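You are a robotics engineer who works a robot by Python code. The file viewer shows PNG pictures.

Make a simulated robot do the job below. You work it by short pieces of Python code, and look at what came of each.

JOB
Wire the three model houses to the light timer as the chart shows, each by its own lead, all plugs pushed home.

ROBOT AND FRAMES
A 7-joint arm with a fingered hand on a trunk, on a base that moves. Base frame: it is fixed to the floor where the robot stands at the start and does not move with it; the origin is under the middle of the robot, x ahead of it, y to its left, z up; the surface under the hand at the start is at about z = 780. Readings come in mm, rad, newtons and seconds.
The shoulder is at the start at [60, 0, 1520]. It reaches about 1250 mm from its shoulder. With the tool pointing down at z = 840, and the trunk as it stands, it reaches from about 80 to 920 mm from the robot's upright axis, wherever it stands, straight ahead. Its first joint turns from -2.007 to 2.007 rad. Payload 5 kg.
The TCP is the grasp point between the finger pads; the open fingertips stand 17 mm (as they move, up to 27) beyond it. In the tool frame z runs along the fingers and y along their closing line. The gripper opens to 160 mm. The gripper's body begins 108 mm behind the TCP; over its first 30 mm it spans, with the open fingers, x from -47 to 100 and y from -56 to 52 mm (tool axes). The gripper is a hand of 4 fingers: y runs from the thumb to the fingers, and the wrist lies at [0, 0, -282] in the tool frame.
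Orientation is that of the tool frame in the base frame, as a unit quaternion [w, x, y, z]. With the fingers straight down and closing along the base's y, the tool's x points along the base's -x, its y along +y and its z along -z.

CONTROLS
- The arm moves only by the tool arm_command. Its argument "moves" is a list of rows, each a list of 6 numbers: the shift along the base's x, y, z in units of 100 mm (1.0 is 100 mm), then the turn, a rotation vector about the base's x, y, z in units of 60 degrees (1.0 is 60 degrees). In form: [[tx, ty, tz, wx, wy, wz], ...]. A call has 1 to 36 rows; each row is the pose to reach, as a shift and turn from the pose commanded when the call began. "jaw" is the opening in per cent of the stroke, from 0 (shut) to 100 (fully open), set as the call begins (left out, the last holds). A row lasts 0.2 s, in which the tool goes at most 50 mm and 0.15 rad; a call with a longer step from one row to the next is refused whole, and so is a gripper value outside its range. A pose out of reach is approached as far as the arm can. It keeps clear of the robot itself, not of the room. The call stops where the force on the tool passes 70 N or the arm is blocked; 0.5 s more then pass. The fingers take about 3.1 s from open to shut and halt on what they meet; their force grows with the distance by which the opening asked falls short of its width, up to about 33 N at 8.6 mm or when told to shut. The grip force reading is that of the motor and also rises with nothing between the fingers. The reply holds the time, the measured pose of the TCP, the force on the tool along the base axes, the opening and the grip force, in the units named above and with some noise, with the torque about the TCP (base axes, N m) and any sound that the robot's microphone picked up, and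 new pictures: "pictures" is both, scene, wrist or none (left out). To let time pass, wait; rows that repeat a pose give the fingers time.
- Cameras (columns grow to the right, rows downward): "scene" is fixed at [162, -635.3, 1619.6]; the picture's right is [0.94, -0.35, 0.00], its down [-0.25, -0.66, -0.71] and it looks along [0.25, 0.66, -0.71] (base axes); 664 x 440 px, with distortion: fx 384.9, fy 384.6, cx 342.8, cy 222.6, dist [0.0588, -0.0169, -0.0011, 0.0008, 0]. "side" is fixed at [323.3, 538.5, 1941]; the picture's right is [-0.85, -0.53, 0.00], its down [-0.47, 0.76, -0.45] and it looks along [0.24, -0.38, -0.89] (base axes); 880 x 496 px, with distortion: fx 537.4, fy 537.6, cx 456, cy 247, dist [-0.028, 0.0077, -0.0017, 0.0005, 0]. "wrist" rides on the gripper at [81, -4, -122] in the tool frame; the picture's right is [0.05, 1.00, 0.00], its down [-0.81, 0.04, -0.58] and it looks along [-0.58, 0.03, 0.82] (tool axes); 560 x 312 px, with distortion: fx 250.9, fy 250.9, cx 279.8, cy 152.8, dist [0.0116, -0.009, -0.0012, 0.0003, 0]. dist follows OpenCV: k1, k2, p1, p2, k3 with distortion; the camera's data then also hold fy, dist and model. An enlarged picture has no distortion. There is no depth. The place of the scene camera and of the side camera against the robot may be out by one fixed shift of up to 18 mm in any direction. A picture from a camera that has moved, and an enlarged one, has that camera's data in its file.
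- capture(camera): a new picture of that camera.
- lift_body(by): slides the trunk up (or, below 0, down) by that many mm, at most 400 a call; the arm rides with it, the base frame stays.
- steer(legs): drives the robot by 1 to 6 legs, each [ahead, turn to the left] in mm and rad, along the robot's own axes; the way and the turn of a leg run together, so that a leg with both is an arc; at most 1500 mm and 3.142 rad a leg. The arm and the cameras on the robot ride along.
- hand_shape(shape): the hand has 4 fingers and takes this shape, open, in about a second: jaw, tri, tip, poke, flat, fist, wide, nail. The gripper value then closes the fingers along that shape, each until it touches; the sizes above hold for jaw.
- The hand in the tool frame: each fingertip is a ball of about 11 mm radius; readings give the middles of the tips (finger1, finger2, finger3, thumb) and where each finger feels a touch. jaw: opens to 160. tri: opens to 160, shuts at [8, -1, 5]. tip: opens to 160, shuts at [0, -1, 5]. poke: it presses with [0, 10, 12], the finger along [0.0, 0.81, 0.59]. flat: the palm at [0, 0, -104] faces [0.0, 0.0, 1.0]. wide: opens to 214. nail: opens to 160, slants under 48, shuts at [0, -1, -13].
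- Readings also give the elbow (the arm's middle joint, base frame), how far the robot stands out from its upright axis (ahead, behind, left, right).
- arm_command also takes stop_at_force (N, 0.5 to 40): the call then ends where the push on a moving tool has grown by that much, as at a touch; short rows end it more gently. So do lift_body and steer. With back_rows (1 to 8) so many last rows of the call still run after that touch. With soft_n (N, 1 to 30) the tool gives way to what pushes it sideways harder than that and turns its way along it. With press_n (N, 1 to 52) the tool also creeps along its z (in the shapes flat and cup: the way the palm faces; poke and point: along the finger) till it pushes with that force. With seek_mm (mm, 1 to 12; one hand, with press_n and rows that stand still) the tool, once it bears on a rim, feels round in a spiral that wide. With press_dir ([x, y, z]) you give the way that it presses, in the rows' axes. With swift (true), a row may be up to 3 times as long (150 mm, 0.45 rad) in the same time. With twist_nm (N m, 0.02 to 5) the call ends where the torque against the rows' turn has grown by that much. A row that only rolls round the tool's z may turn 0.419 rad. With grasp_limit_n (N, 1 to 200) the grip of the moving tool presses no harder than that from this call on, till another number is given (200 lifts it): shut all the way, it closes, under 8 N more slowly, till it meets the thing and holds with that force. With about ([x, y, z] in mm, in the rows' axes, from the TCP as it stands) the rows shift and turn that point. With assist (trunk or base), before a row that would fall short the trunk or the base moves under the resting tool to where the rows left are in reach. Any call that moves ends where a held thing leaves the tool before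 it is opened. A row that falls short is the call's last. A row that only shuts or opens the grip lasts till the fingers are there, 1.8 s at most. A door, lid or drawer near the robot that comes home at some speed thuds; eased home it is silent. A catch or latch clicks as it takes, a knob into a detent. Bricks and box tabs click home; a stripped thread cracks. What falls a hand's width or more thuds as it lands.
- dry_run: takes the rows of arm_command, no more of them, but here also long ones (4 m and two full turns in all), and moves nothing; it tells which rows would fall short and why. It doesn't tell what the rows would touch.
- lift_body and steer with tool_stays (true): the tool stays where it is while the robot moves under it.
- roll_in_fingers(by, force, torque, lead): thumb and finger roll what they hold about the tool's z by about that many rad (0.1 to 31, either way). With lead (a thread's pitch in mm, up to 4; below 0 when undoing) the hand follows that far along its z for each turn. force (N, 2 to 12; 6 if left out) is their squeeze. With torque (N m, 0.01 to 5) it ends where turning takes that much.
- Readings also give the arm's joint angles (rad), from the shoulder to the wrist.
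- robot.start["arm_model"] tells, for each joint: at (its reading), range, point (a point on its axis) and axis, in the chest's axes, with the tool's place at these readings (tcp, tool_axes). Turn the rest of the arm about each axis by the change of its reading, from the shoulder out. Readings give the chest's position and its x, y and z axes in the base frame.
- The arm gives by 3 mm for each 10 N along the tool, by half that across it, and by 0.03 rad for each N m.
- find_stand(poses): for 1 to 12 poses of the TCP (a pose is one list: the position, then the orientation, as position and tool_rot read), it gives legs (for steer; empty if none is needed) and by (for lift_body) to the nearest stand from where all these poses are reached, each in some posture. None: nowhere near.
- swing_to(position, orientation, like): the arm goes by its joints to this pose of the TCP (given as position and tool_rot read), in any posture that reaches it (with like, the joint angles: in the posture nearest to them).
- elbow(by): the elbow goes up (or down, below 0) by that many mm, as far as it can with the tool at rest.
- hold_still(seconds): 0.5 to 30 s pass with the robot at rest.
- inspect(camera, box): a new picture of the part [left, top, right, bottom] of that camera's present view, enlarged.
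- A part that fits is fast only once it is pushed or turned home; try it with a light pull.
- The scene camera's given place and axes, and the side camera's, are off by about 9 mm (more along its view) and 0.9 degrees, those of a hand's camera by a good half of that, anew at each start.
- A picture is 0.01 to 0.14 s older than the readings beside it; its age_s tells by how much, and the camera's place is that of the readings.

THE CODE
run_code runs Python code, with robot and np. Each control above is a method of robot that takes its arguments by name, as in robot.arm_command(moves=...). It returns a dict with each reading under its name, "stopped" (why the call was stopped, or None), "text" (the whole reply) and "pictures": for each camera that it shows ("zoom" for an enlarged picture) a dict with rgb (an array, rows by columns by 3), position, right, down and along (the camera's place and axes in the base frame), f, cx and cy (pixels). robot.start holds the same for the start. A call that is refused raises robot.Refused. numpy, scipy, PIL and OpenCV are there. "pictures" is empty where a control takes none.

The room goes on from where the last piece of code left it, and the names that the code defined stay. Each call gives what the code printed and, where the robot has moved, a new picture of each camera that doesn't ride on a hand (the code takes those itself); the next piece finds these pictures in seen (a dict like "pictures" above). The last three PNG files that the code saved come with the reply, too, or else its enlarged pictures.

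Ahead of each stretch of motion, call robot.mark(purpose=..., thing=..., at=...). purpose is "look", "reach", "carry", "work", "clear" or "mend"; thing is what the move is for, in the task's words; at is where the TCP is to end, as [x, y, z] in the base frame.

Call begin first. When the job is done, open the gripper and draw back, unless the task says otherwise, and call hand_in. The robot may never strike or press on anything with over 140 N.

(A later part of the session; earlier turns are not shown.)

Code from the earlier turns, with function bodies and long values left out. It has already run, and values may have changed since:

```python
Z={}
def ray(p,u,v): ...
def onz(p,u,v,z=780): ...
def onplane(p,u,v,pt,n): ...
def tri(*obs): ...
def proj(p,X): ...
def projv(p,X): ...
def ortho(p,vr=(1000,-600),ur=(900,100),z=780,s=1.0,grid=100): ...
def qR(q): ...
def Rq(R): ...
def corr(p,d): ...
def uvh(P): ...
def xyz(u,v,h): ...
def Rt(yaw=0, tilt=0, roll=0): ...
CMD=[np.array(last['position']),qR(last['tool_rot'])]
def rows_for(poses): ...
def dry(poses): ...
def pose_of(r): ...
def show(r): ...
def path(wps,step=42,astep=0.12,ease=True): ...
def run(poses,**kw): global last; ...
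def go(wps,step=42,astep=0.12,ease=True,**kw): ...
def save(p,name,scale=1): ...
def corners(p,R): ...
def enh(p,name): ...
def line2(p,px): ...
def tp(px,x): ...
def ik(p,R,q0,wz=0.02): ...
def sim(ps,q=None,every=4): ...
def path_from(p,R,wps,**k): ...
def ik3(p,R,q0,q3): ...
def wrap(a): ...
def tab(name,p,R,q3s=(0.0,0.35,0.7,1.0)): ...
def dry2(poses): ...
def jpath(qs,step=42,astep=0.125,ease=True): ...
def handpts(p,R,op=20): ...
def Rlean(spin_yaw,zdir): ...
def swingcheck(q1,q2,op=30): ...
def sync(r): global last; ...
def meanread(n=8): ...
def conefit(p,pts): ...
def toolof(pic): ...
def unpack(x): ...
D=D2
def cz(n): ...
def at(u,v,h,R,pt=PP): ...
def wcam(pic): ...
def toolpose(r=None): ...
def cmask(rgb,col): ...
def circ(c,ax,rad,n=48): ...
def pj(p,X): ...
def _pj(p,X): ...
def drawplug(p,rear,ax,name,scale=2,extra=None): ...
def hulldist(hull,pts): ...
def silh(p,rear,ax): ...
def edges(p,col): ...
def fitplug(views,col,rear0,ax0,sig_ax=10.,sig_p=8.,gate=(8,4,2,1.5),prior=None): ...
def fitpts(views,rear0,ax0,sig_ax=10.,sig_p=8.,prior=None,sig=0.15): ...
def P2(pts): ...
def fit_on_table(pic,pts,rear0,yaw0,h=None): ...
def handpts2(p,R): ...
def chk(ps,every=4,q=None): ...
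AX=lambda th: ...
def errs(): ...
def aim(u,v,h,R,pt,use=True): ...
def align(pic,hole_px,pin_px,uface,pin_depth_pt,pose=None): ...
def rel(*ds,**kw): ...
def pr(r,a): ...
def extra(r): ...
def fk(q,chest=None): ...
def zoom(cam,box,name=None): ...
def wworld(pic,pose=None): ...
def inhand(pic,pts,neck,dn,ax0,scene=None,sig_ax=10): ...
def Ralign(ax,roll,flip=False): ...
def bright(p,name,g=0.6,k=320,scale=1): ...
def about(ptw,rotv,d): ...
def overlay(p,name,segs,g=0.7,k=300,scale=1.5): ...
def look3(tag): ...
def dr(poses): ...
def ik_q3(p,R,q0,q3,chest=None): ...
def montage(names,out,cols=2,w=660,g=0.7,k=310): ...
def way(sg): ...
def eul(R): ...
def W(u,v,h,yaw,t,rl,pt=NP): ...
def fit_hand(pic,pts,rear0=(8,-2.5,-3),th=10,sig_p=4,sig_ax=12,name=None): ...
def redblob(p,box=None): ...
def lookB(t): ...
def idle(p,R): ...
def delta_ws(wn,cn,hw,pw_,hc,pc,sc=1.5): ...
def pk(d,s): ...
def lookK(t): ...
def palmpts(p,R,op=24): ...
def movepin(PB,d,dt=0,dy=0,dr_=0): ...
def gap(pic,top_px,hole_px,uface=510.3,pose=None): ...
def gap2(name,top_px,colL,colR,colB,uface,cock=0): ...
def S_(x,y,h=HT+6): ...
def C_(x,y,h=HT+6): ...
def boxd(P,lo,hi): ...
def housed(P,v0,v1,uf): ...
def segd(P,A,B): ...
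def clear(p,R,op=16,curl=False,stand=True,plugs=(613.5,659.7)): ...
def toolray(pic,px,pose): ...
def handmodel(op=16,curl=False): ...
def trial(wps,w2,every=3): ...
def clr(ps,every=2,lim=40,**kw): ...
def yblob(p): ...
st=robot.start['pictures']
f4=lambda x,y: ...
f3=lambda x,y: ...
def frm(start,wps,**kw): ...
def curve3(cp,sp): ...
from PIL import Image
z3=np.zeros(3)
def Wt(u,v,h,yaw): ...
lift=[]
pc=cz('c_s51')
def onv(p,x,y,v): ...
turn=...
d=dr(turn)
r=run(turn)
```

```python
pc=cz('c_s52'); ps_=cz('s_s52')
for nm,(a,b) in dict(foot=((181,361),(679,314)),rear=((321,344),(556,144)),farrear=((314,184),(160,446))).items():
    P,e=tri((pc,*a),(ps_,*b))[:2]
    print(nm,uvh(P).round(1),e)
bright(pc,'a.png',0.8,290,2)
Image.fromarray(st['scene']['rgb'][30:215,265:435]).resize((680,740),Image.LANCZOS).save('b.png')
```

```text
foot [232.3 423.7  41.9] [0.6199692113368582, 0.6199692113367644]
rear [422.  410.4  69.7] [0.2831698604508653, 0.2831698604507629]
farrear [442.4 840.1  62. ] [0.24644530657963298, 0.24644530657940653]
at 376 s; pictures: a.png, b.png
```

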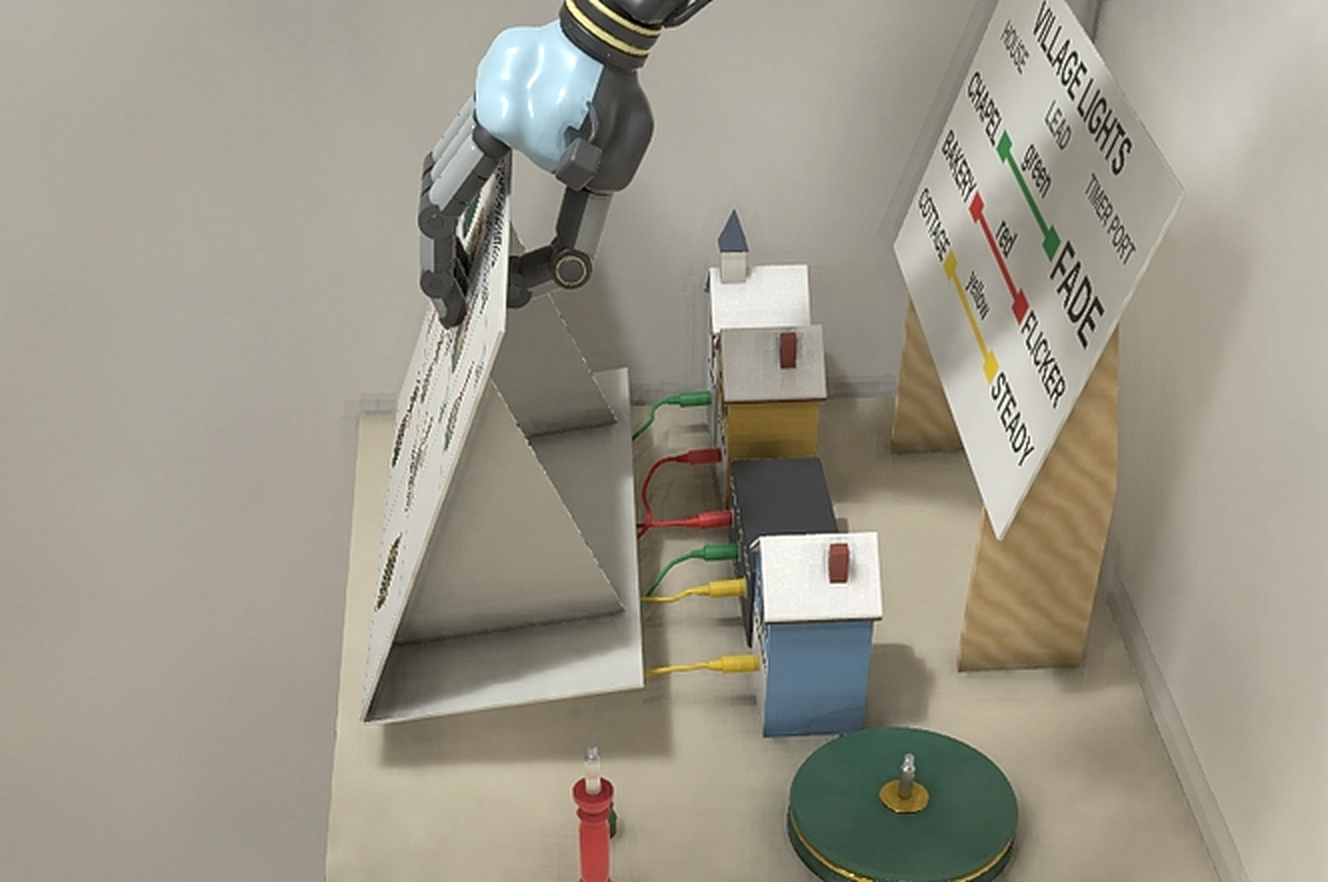

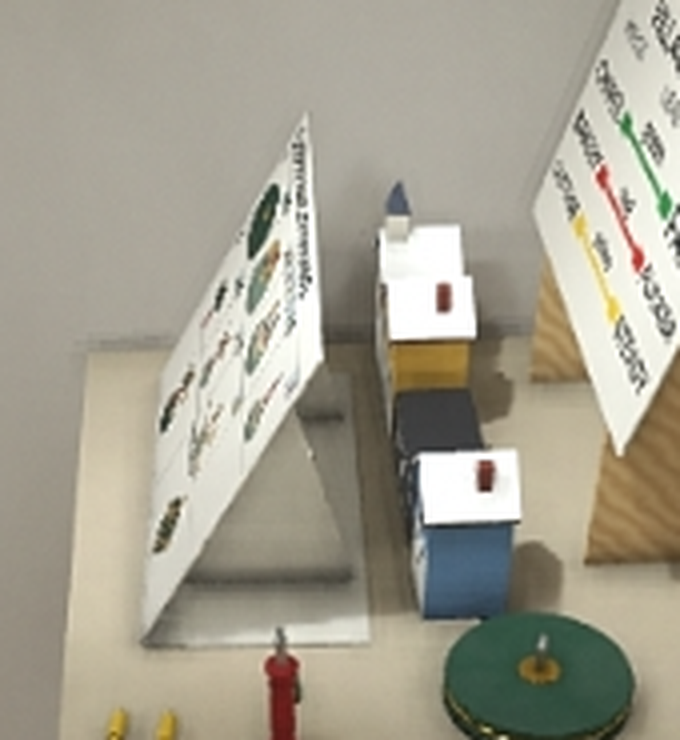

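```python
fu=250.5; rad=220.3
def arc(a): 
    a=np.radians(a); return (fu+rad*np.sin(a), 625, 2.7+rad*np.cos(a))
down=[Wt(324,625.8,245,88.5),Wt(327,625.4,235,88.5),Wt(329,625,224,88.5),Wt(330,625,215,88.5),Wt(330.5,625,210,88.5)]
down+=[Wt(*arc(a),88.5) for a in (21.9,23.0,24.2,25.3,26.1,26.4)]
for p in down: print(uvh(p[0]).round(1))
robot.mark(purpose='carry', thing='instruction stand (set it down in its place)', at=[float(x) for x in down[-1][0]])
r=run(down, stop_at_force=5)
print(r['text'])
p=zoom('scene',[280,90,400,200],'c_s53')
p=zoom('side',[200,270,520,495],'s_s53')
w=robot.capture(camera='wrist'); bright(w['pictures']['wrist'],'w_now.png',0.8,290,2)
bright(Z['c_s53'],'a.png',0.8,290,2); bright(Z['s_s53'],'b.png',0.7,290,1)
```

```text
[324.  625.8 245. ]
[327.  625.4 235. ]
[329. 625. 224.]
[330. 625. 215.]
[330.5 625.  210. ]
[332.7 625.  207.1]
[336.6 625.  205.5]
[340.8 625.  203.6]
[344.6 625.  201.9]
[347.4 625.  200.5]
[348.5 625.  200. ]
t 379.9 stop stopped in row 11: the force on the tool changed by as much as was asked; the commanded pose now lies on the row's line, as far along as the tool got uvh [347.7 624.6 201.1] F [-0.5 -0.9  1.8] Tq [0.04 0.07 0.01] open 0.0 ff 33.1 q [-0.356, 1.47, 0.466, 1.292, -0.124, 0.77, -2.21] elbow [440. 341. 813.]
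   cmd-meas [0. 0. 0.] [0. 0. 0.]
time: 379.9
position: [517.6, 493.1, 979.5]
tool_rot: [-0.146, -0.561, 0.787, 0.21]
wrist_force: [-0.7, -0.7, 1.8]
torque: [0.06, 0.05, 0.01]
opening: 0.0
finger_force: 33.1
shape: jaw
fingertips: [[30.0, 9.6, 5.9], [-0.3, 7.5, 5.5], [-30.5, 7.2, 5.9], [-0.2, -12.4, 2.8]]
touch: [[29.8, 0.3, 4.5], [0.0, -1.2, 4.5], [-29.3, 0.2, 5.2], [0.2, -3.7, 4.0]]
joint angles: [-0.356, 1.47, 0.466, 1.292, -0.124, 0.77, -2.21]
elbow: [521.8, 194.4, 1591.3]
joints allow a turn about the tool's z of: [5.934, -1.222]
trunk travel left (down, up): [-934.0, 56.0]
robot x, y, heading: [3.4, -1.6, -0.001]
stands out: [714.0, 310.0, 545.0, 350.0]
chest position: [-1.5, 1.3, 1579.6]
chest axes: [[1.0, 0.0, -0.0001], [0.0, 1.0, -0.0002], [0.0001, 0.0002, 1.0]]
stops so far: 1
stopped in row 11: the force on the tool changed by as much as was asked; the commanded pose now lies on the row's line, as far along as the tool got
at 380 s; pictures: scene, side, w_now.png, a.png, b.png
```

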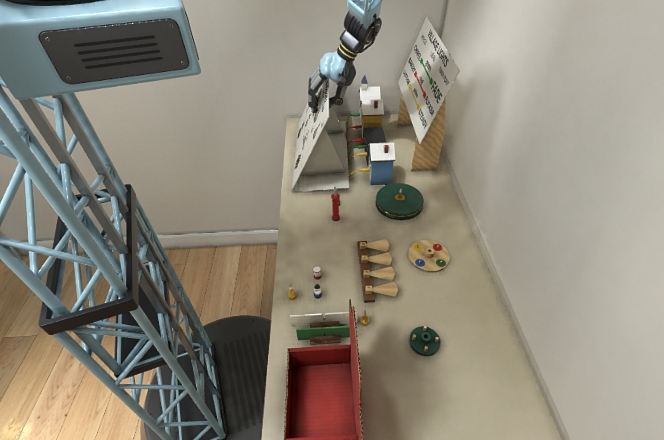

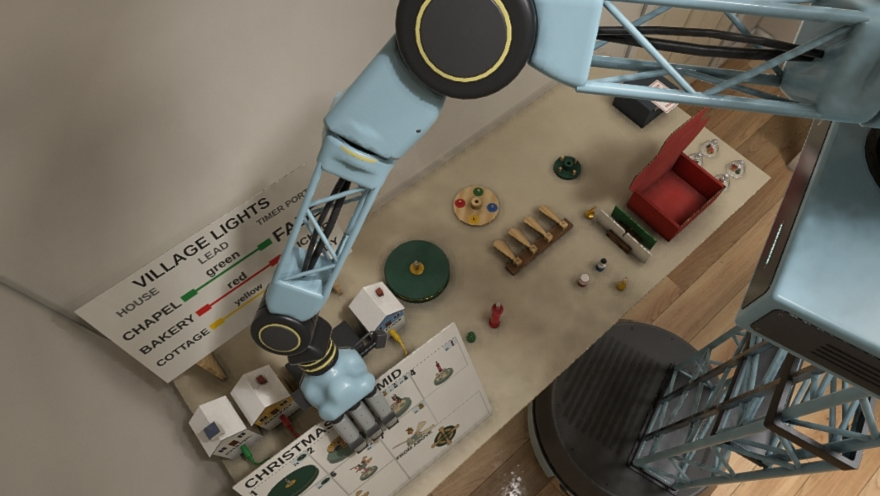

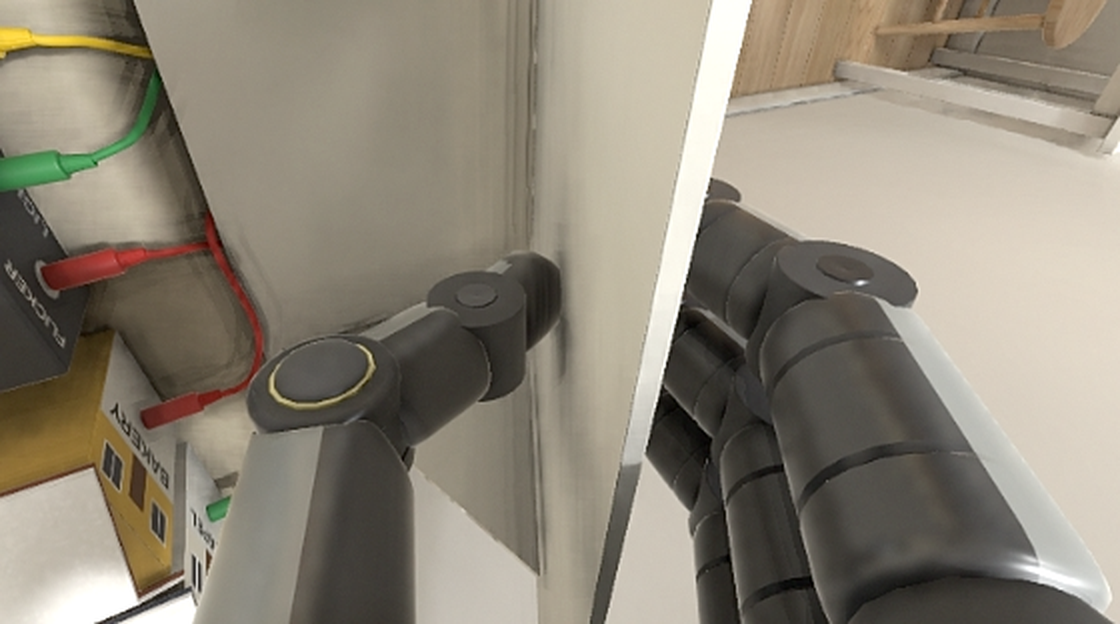

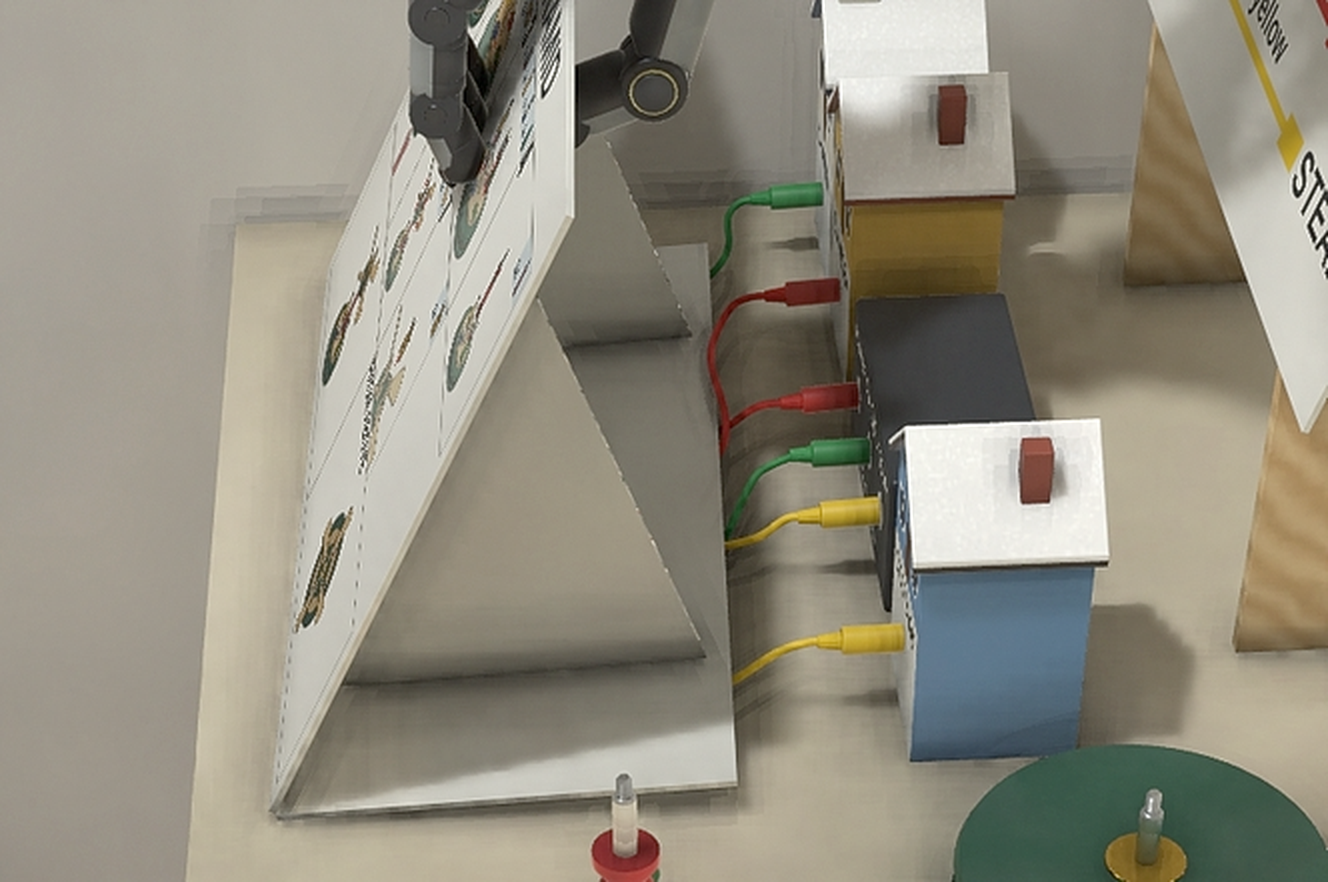

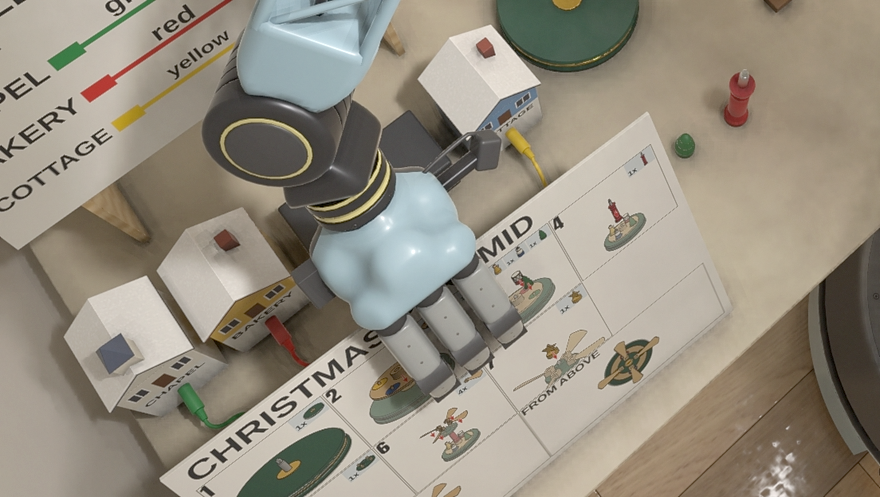

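```python
pc=cz('c_s53'); ps_=cz('s_s53')
for nm,(a,b) in dict(foot=((137,406),(733,311)),top=((286,108),(647,112))).items():
    P,e=tri((pc,*a),(ps_,*b))[:2]
    print(nm,uvh(P).round(1),e)
print('rear',[onv(pc,368.5,391.5,v).round(1) for v in (407,410,413)])
print('farrear',[onv(pc,353.5,122,v).round(1) for v in (833,837,841)])
pc0=corr(st['scene'],D['c']); 
# start picture, same corners
print('start foot',[onv(pc0,265+143/4,30+643/4,v).round(1) for v in (422,)],'rear',[onv(pc0,265+369/4,30+642/4,v).round(1) for v in (411,)],'top',[onv(pc0,265+323/4,30+362/4,v).round(1) for v in (411,)])
print(uvh(CMD[0]),eul(CMD[1]))
```

```text
foot [241.5 420.6   3.3] [1.5286760827332793, 1.5286760827332657]
top [375.5 412.1 277.6] [0.4436883008220339, 0.4436883008218988]
rear [array([433.5, 407. ,  17.8]), array([433.7, 410. ,  15.2]), array([434. , 413. ,  12.6])]
farrear [array([453.4, 833. ,  10.1]), array([453.6, 837. ,   7.7]), array([453.9, 841. ,   5.3])]
start foot [array([273.1, 422. ,   3.6])] rear [array([461.3, 411. ,   1.3])] top [array([423.3, 411. , 265.5])]
[347.72 624.62 201.1 ] [88.35 29.64  0.38]
at 380 s; pictures: none, as the robot has not moved
```

```python
robot.mark(purpose='clear', thing='instruction stand (let go)', at=[float(x) for x in xyz(405,600,400)])
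r=run([tuple(CMD)], jaw=22)
print(r['text'])
p=zoom('scene',[280,90,400,200],'c_s54')
p=zoom('side',[200,270,520,495],'s_s54')
w=robot.capture(camera='wrist'); bright(w['pictures']['wrist'],'w_now.png',0.8,290,2)
bright(Z['c_s54'],'a.png',0.8,290,2); bright(Z['s_s54'],'b.png',0.7,290,1)
```

```text
t 381.5 stop None uvh [347.5 624.3 200.8] F [0.6 0.2 0.5] Tq [ 0.    0.   -0.01] open 36.3 ff 0.1 q [-0.358, 1.47, 0.464, 1.292, -0.124, 0.768, -2.21] elbow [440. 341. 813.]
   cmd-meas [0.2 0.3 0.3] [0.11 0.08 0.05]
time: 381.5
position: [517.3, 492.9, 979.2]
tool_rot: [-0.146, -0.561, 0.788, 0.209]
wrist_force: [0.6, 0.0, 0.5]
mean force: [0.36, 0.13, 1.28]
torque: [0.0, 0.0, -0.01]
opening: 36.3
finger_force: 0.1
shape: jaw
fingertips: [[30.2, 27.5, 6.2], [0.0, 28.2, 6.1], [-29.8, 27.7, 6.2], [-0.1, -30.2, 3.5]]
joint angles: [-0.358, 1.47, 0.464, 1.292, -0.124, 0.768, -2.21]
elbow: [521.8, 194.4, 1591.3]
joints allow a turn about the tool's z of: [5.934, -1.222]
trunk travel left (down, up): [-934.0, 56.0]
robot x, y, heading: [3.4, -1.6, -0.001]
stands out: [713.0, 310.0, 549.0, 350.0]
chest position: [-1.4, 1.4, 1579.6]
chest axes: [[1.0, 0.0, -0.0001], [0.0, 1.0, -0.0003], [0.0001, 0.0003, 1.0]]
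stops so far: 1
at 382 s; pictures: scene, side, w_now.png, a.png, b.png
```

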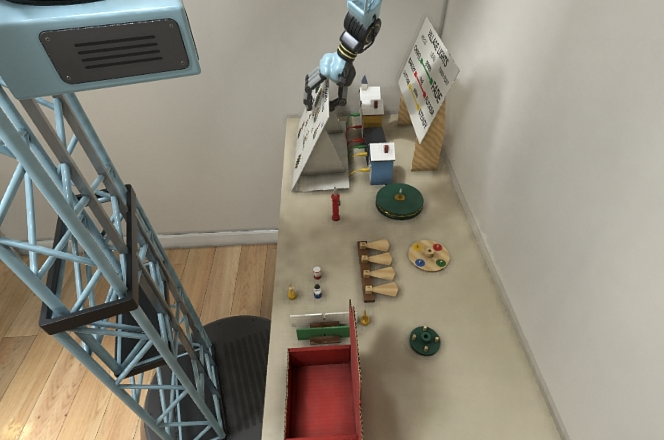

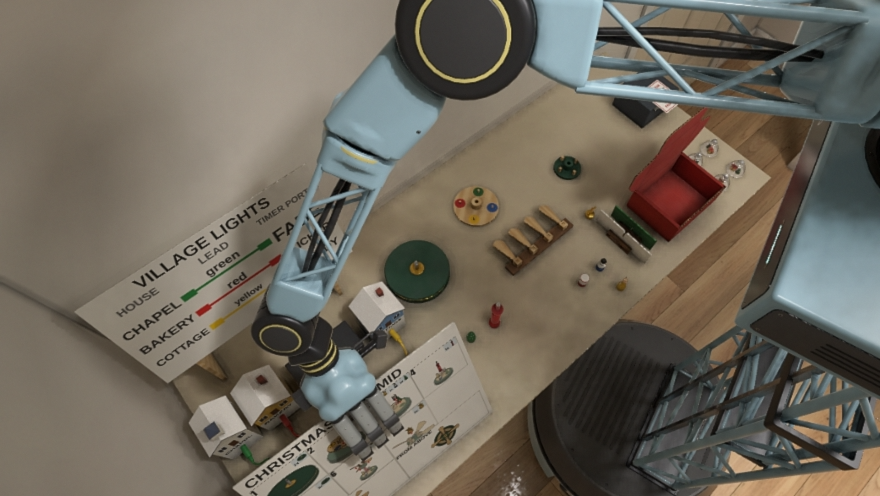

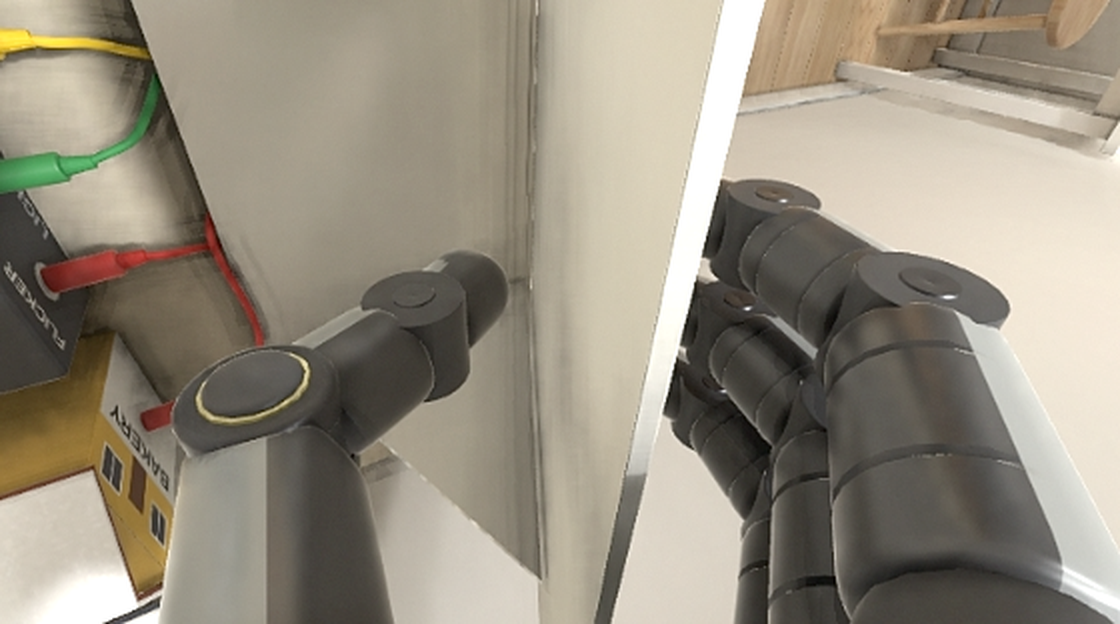

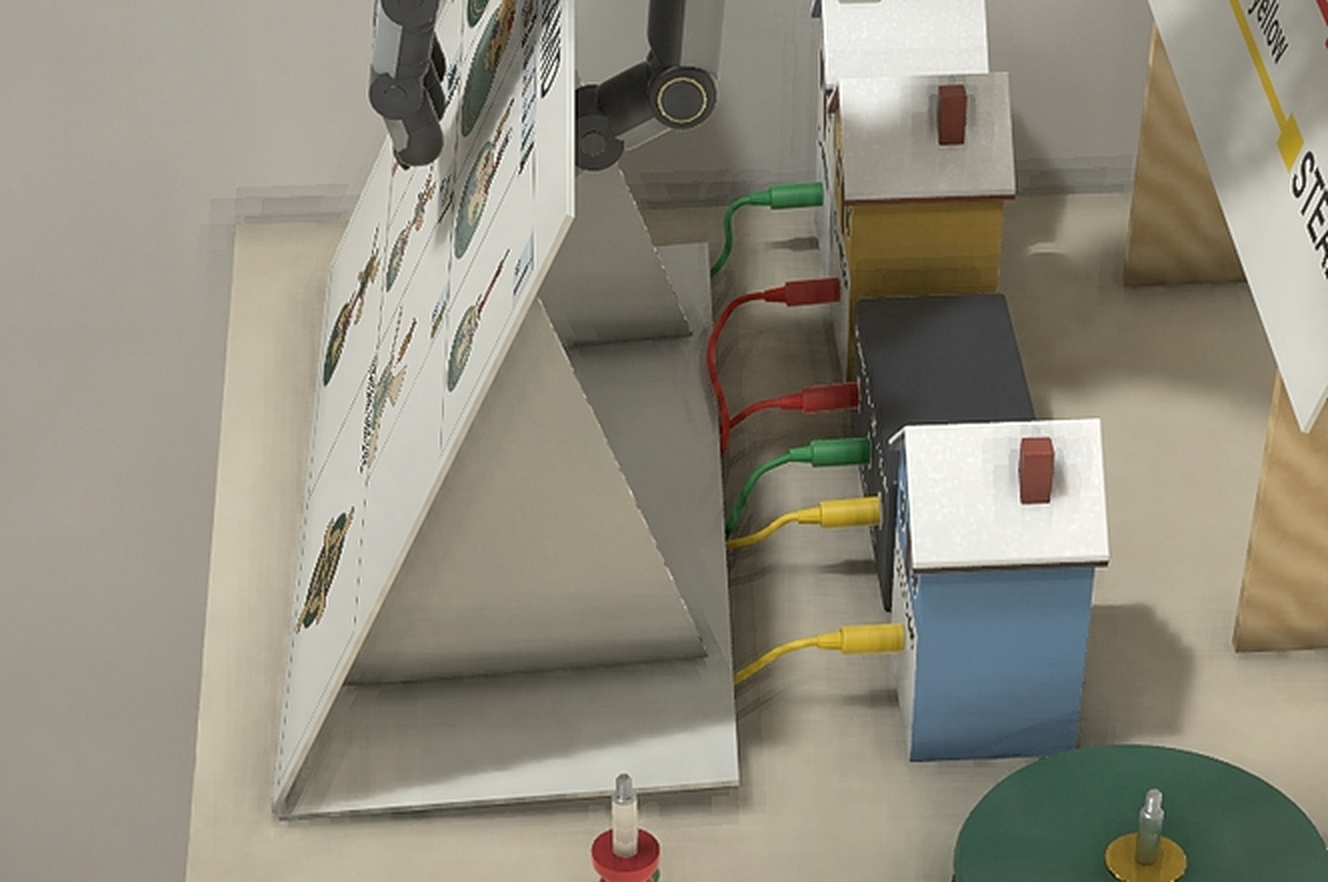

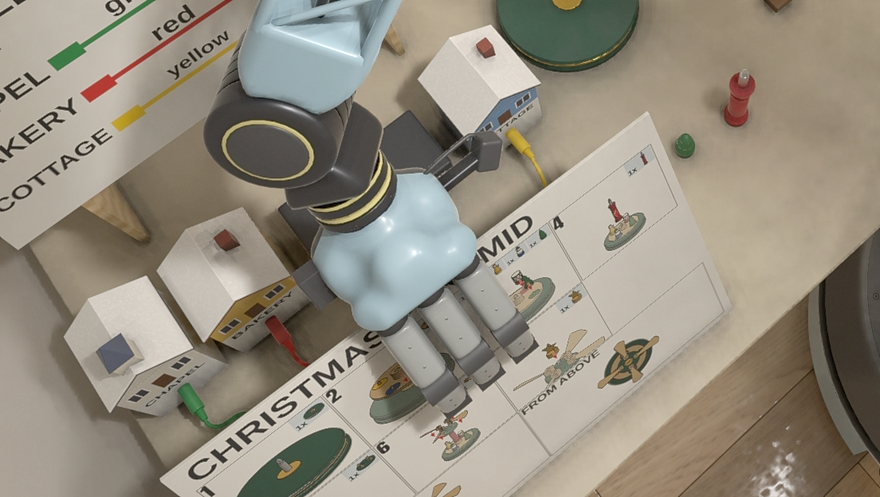

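```python
s0=uvh(CMD[0]); dd=np.array([np.sin(np.radians(27)),0,np.cos(np.radians(27))])
out=path([Wt(*(s0+dd*70),88.5),Wt(*(s0+dd*135),88.5),W(415,610,385,88.5,0,22,pt=z3)],step=30)
print(len(out))
for p in out: print(uvh(p[0]).round(0))
chk(out,every=2)
d=dr(out); print(d if isinstance(d,str) else (d['text'] if d else None))
```

```text
9
[354. 625. 213.]
[366. 625. 236.]
[378. 625. 260.]
[391. 625. 283.]
[405. 626. 306.]
[410. 623. 331.]
[412. 617. 357.]
[414. 612. 376.]
[415. 610. 385.]
0 [354. 625. 213.] [-0.35  1.45  0.47  1.3  -0.12  0.78 -2.21] 0.0 u 249.0 548.0 elb [445. 337. 821.]
2 [378. 625. 260.] [-0.32  1.38  0.48  1.32 -0.12  0.85 -2.21] 0.0 u 273.0 574.0 elb [450. 326. 854.]
4 [405. 626. 306.] [-0.3   1.32  0.49  1.31 -0.11  0.92 -2.21] 0.0 u 300.0 601.0 elb [454. 314. 883.]
6 [412. 617. 357.] [-0.3   1.2   0.47  1.42 -0.13  0.87 -2.17] 0.0 u 303.0 589.0 elb [442. 306. 944.]
8 [415. 610. 385.] [-0.31  1.12  0.45  1.49 -0.14  0.83 -2.14] 0.0 u 302.0 576.0 elb [429. 302. 981.]
every row is in reach
fingertips at the last pose, as now bent (base frame): [[541.0, 440.0, 1168.0], [550.0, 469.0, 1167.0], [560.0, 497.0, 1167.0], [602.0, 451.0, 1147.0]]
at 382 s; pictures: scene, side
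```

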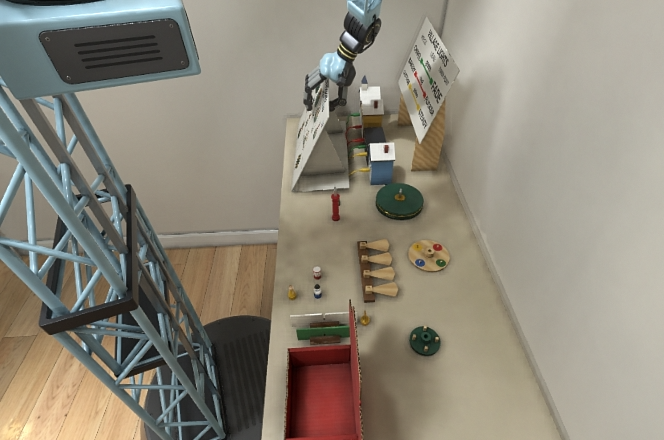

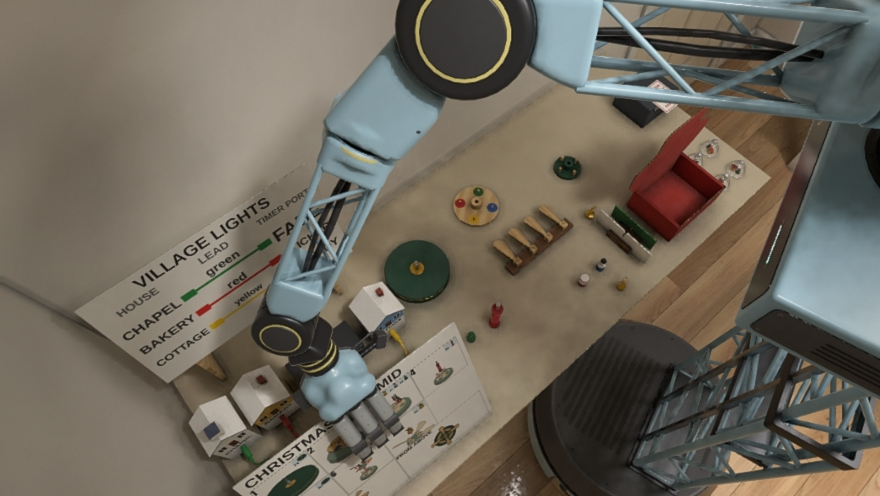

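```python
robot.mark(purpose='clear', thing='instruction stand and plugs (draw back)', at=[float(x) for x in out[-1][0]])
r=run(out, jaw=100)
print(r['text'])
p=zoom('scene',[280,90,400,200],'c_s55')
p=zoom('side',[190,270,520,495],'s_s55')
w=robot.capture(camera='wrist'); bright(w['pictures']['wrist'],'w_now.png',0.8,290,2)
bright(Z['c_s55'],'a.png',0.8,290,2); bright(Z['s_s55'],'b.png',0.7,290,1)
```

```text
t 383.9 stop None uvh [414.4 610.9 382.9] F [ 0.1  0.7 -0.4] Tq [-0.03  0.    0.  ] open 160.1 ff 0.0 q [-0.312, 1.124, 0.447, 1.484, -0.141, 0.836, -2.14] elbow [430. 303. 981.]
   cmd-meas [ 0.6 -0.9  2.1] [ 0.11 -0.17 -0.15]
time: 383.9
position: [577.2, 460.2, 1161.3]
tool_rot: [-0.113, -0.572, 0.797, 0.155]
wrist_force: [0.3, 0.6, -0.4]
torque: [-0.03, 0.01, 0.0]
opening: 160.1
finger_force: 0.0
shape: jaw
fingertips: [[29.6, 91.4, 5.5], [0.3, 91.1, 5.9], [-30.3, 90.9, 4.7], [-0.3, -92.4, 4.0]]
joint angles: [-0.312, 1.124, 0.447, 1.484, -0.141, 0.836, -2.14]
elbow: [501.2, 161.8, 1759.6]
joints allow a turn about the tool's z of: [5.934, -1.396]
trunk travel left (down, up): [-934.0, 56.0]
robot x, y, heading: [3.4, -1.6, -0.001]
stands out: [746.0, 310.0, 531.0, 350.0]
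chest position: [-0.3, -0.4, 1578.5]
chest axes: [[1.0, 0.0, -0.0001], [0.0, 1.0, -0.0004], [0.0001, 0.0004, 1.0]]
stops so far: 1
at 384 s; pictures: scene, side, w_now.png, a.png, b.png
```

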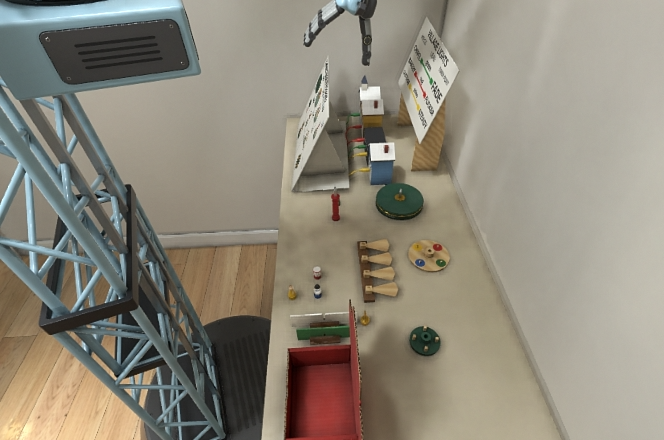

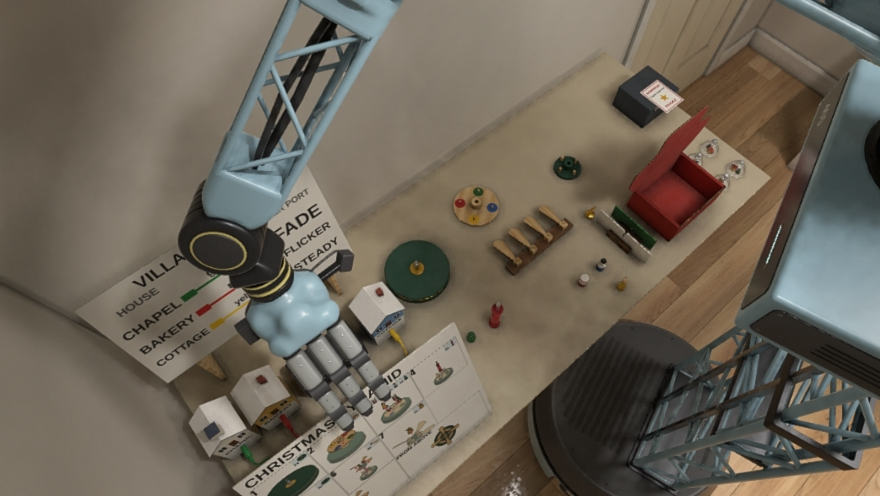

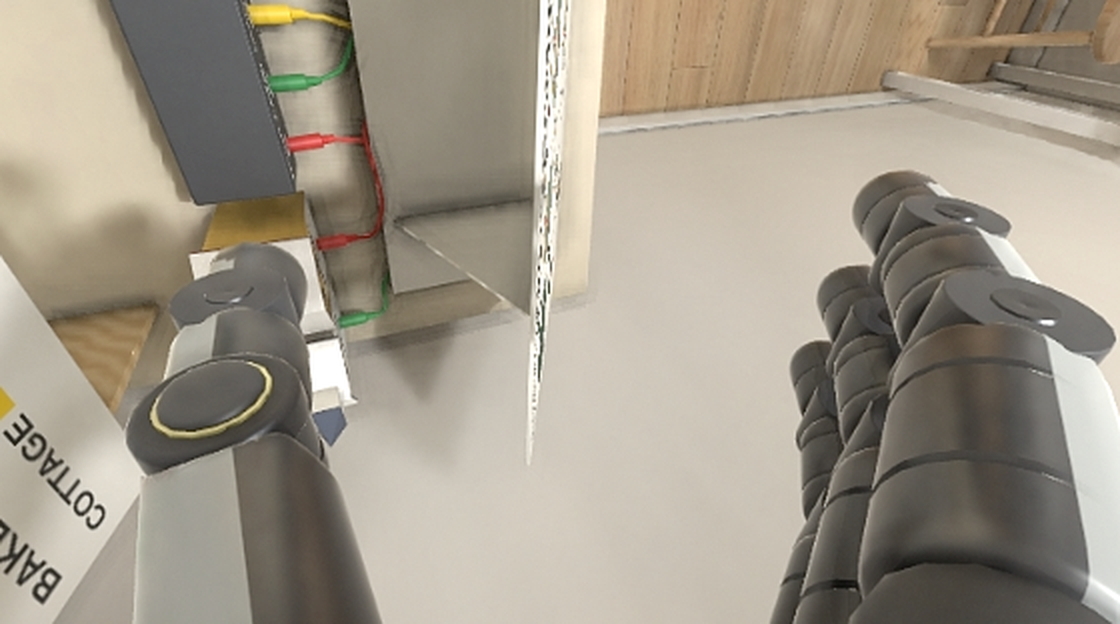

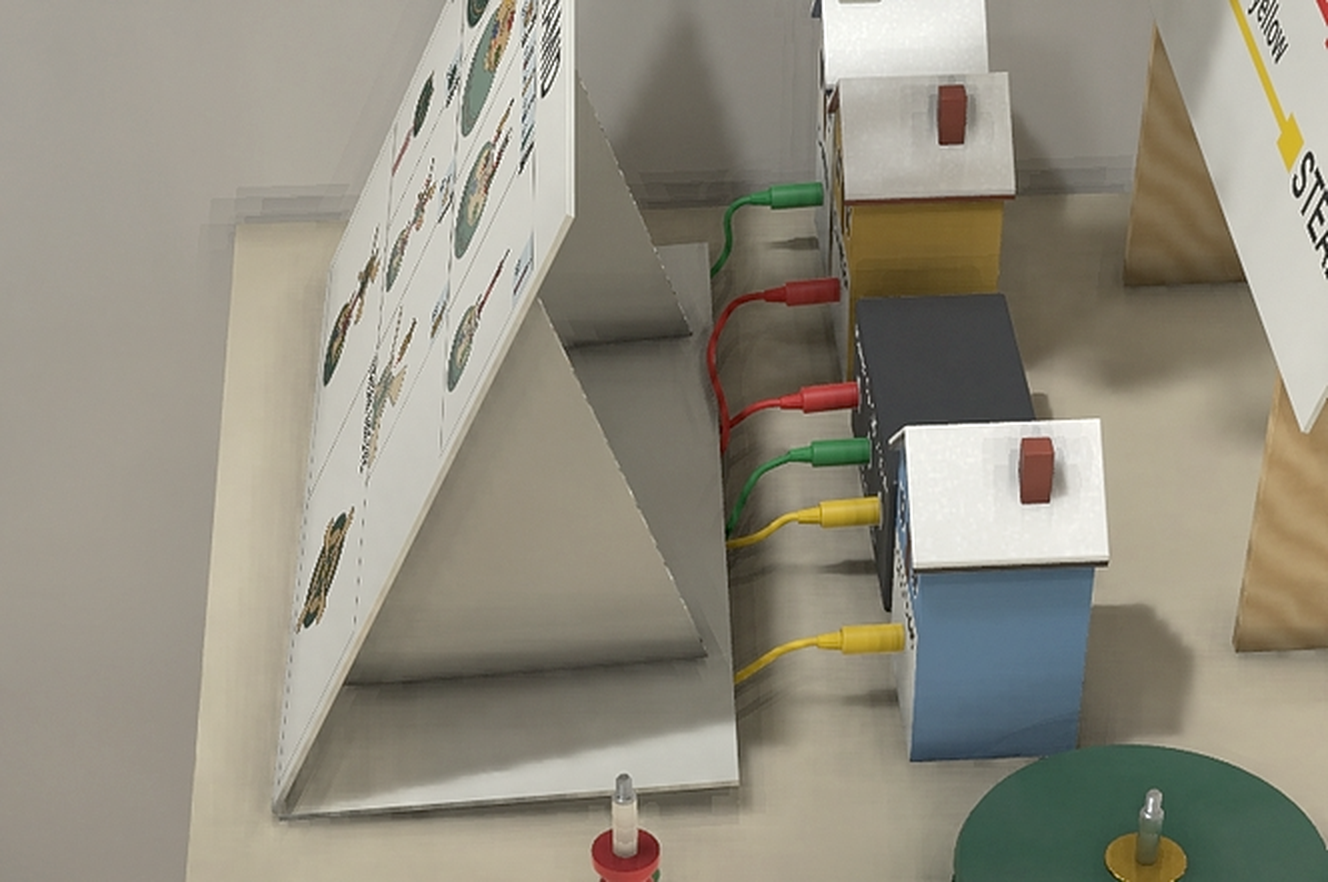

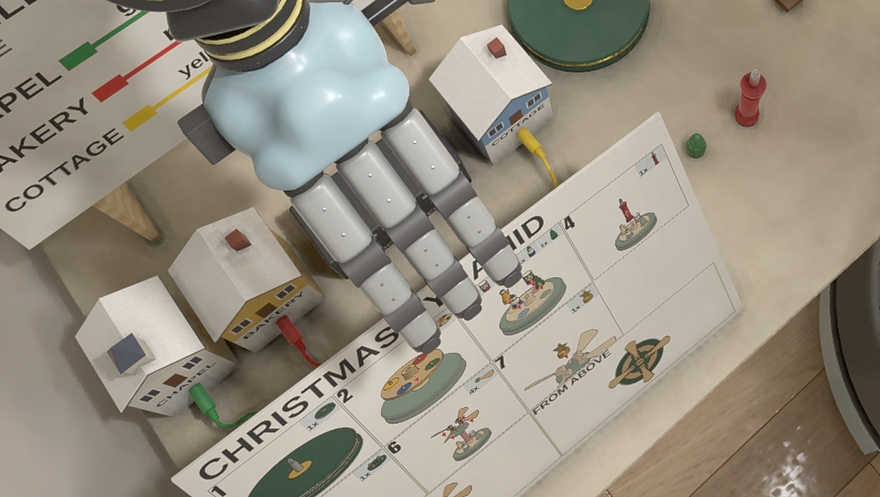

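```python
import cv2
p=zoom('scene',[295,100,395,200],'c_fin')
A=Z['c_done']; B=Z['c_fin']
print(A['f'],A['cx'],A['cy'],B['f'],B['cx'],B['cy'],A['rgb'].shape,B['rgb'].shape)
ca=A['rgb'][60:360,280:480]; cb=B['rgb'][60:360,280:480]
im=np.hstack([ca,cb]); im=(np.clip((im/255.)**0.75*290,0,255)).astype(np.uint8)
Image.fromarray(im).resize((1200,900),Image.LANCZOS).save('a.png')
c=robot.capture(camera='scene')['pictures']['scene']; s=robot.capture(camera='side')['pictures']['side']
bl=(0.5*c['rgb']+0.5*st['scene']['rgb']).astype(np.uint8)
Image.fromarray(bl[0:440,240:500]).resize((650,1100),Image.LANCZOS).save('b.png')
bl=(0.5*s['rgb']+0.5*st['side']['rgb']); bl=(np.clip((bl/255.)**0.75*290,0,255)).astype(np.uint8)
Image.fromarray(bl).resize((1320,744),Image.LANCZOS).save('c.png')
```

```text
1706.5 322.2 540.4 1706.5 322.2 540.4 (441, 664, 3) (441, 664, 3)
at 384 s; pictures: a.png, b.png, c.png
```

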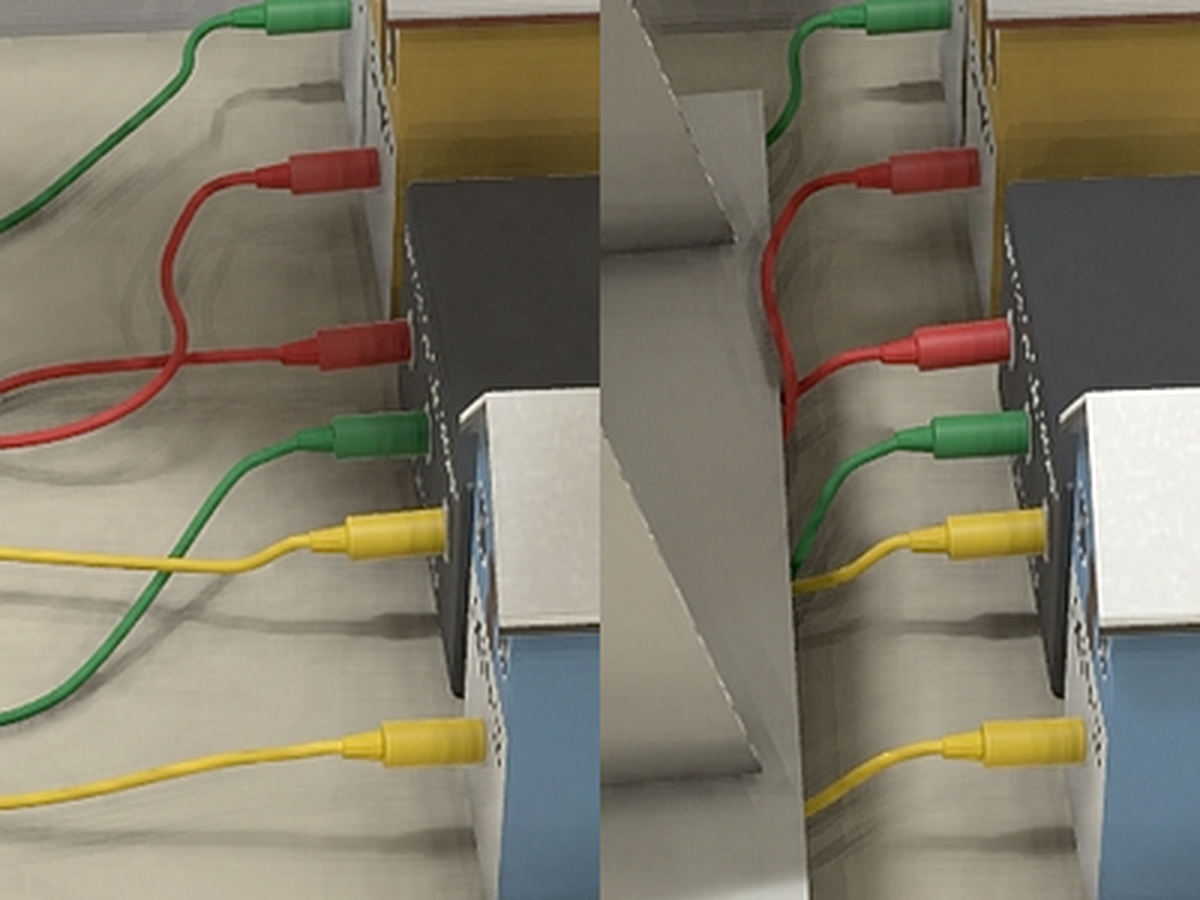

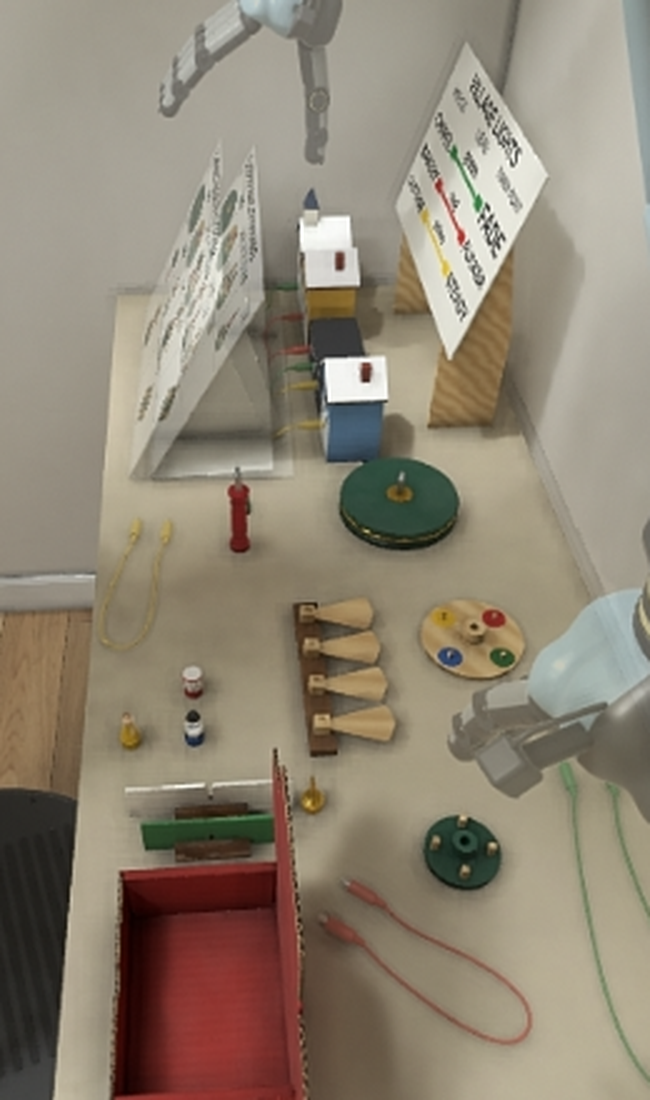

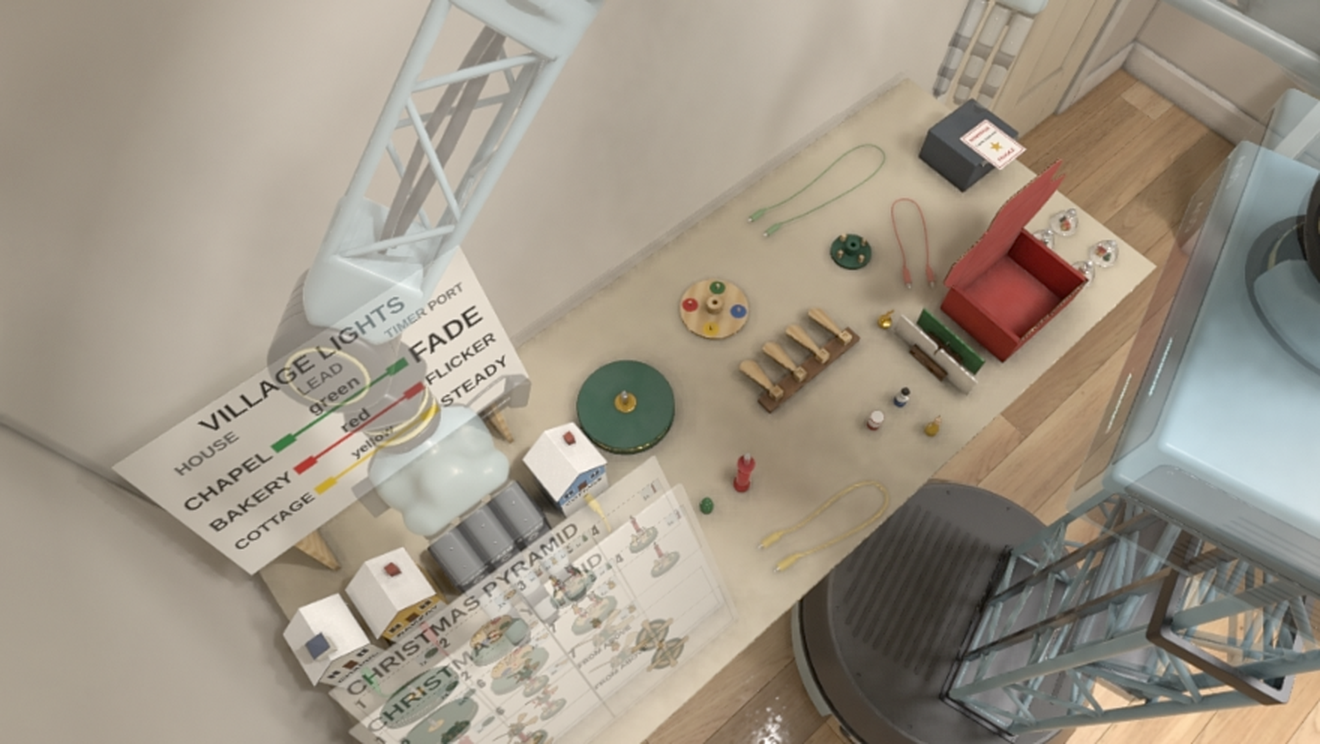

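```python
def crop(im,x0,y0,x1,y1,k=8):
    a=im[y0:y1,x0:x1]; a=(np.clip((a/255.)**0.8*285,0,255)).astype(np.uint8)
    return np.array(Image.fromarray(a).resize(((x1-x0)*k,(y1-y0)*k),Image.BICUBIC))
Image.fromarray(np.hstack([crop(st['scene']['rgb'],285,50,365,200,7),crop(c['rgb'],285,50,365,200,7)])).save('a.png')
Image.fromarray(np.hstack([crop(st['side']['rgb'],410,290,510,430,6),crop(s['rgb'],410,290,510,430,6)])).save('b.png')
```

```text
at 384 s; pictures: a.png, b.png
```

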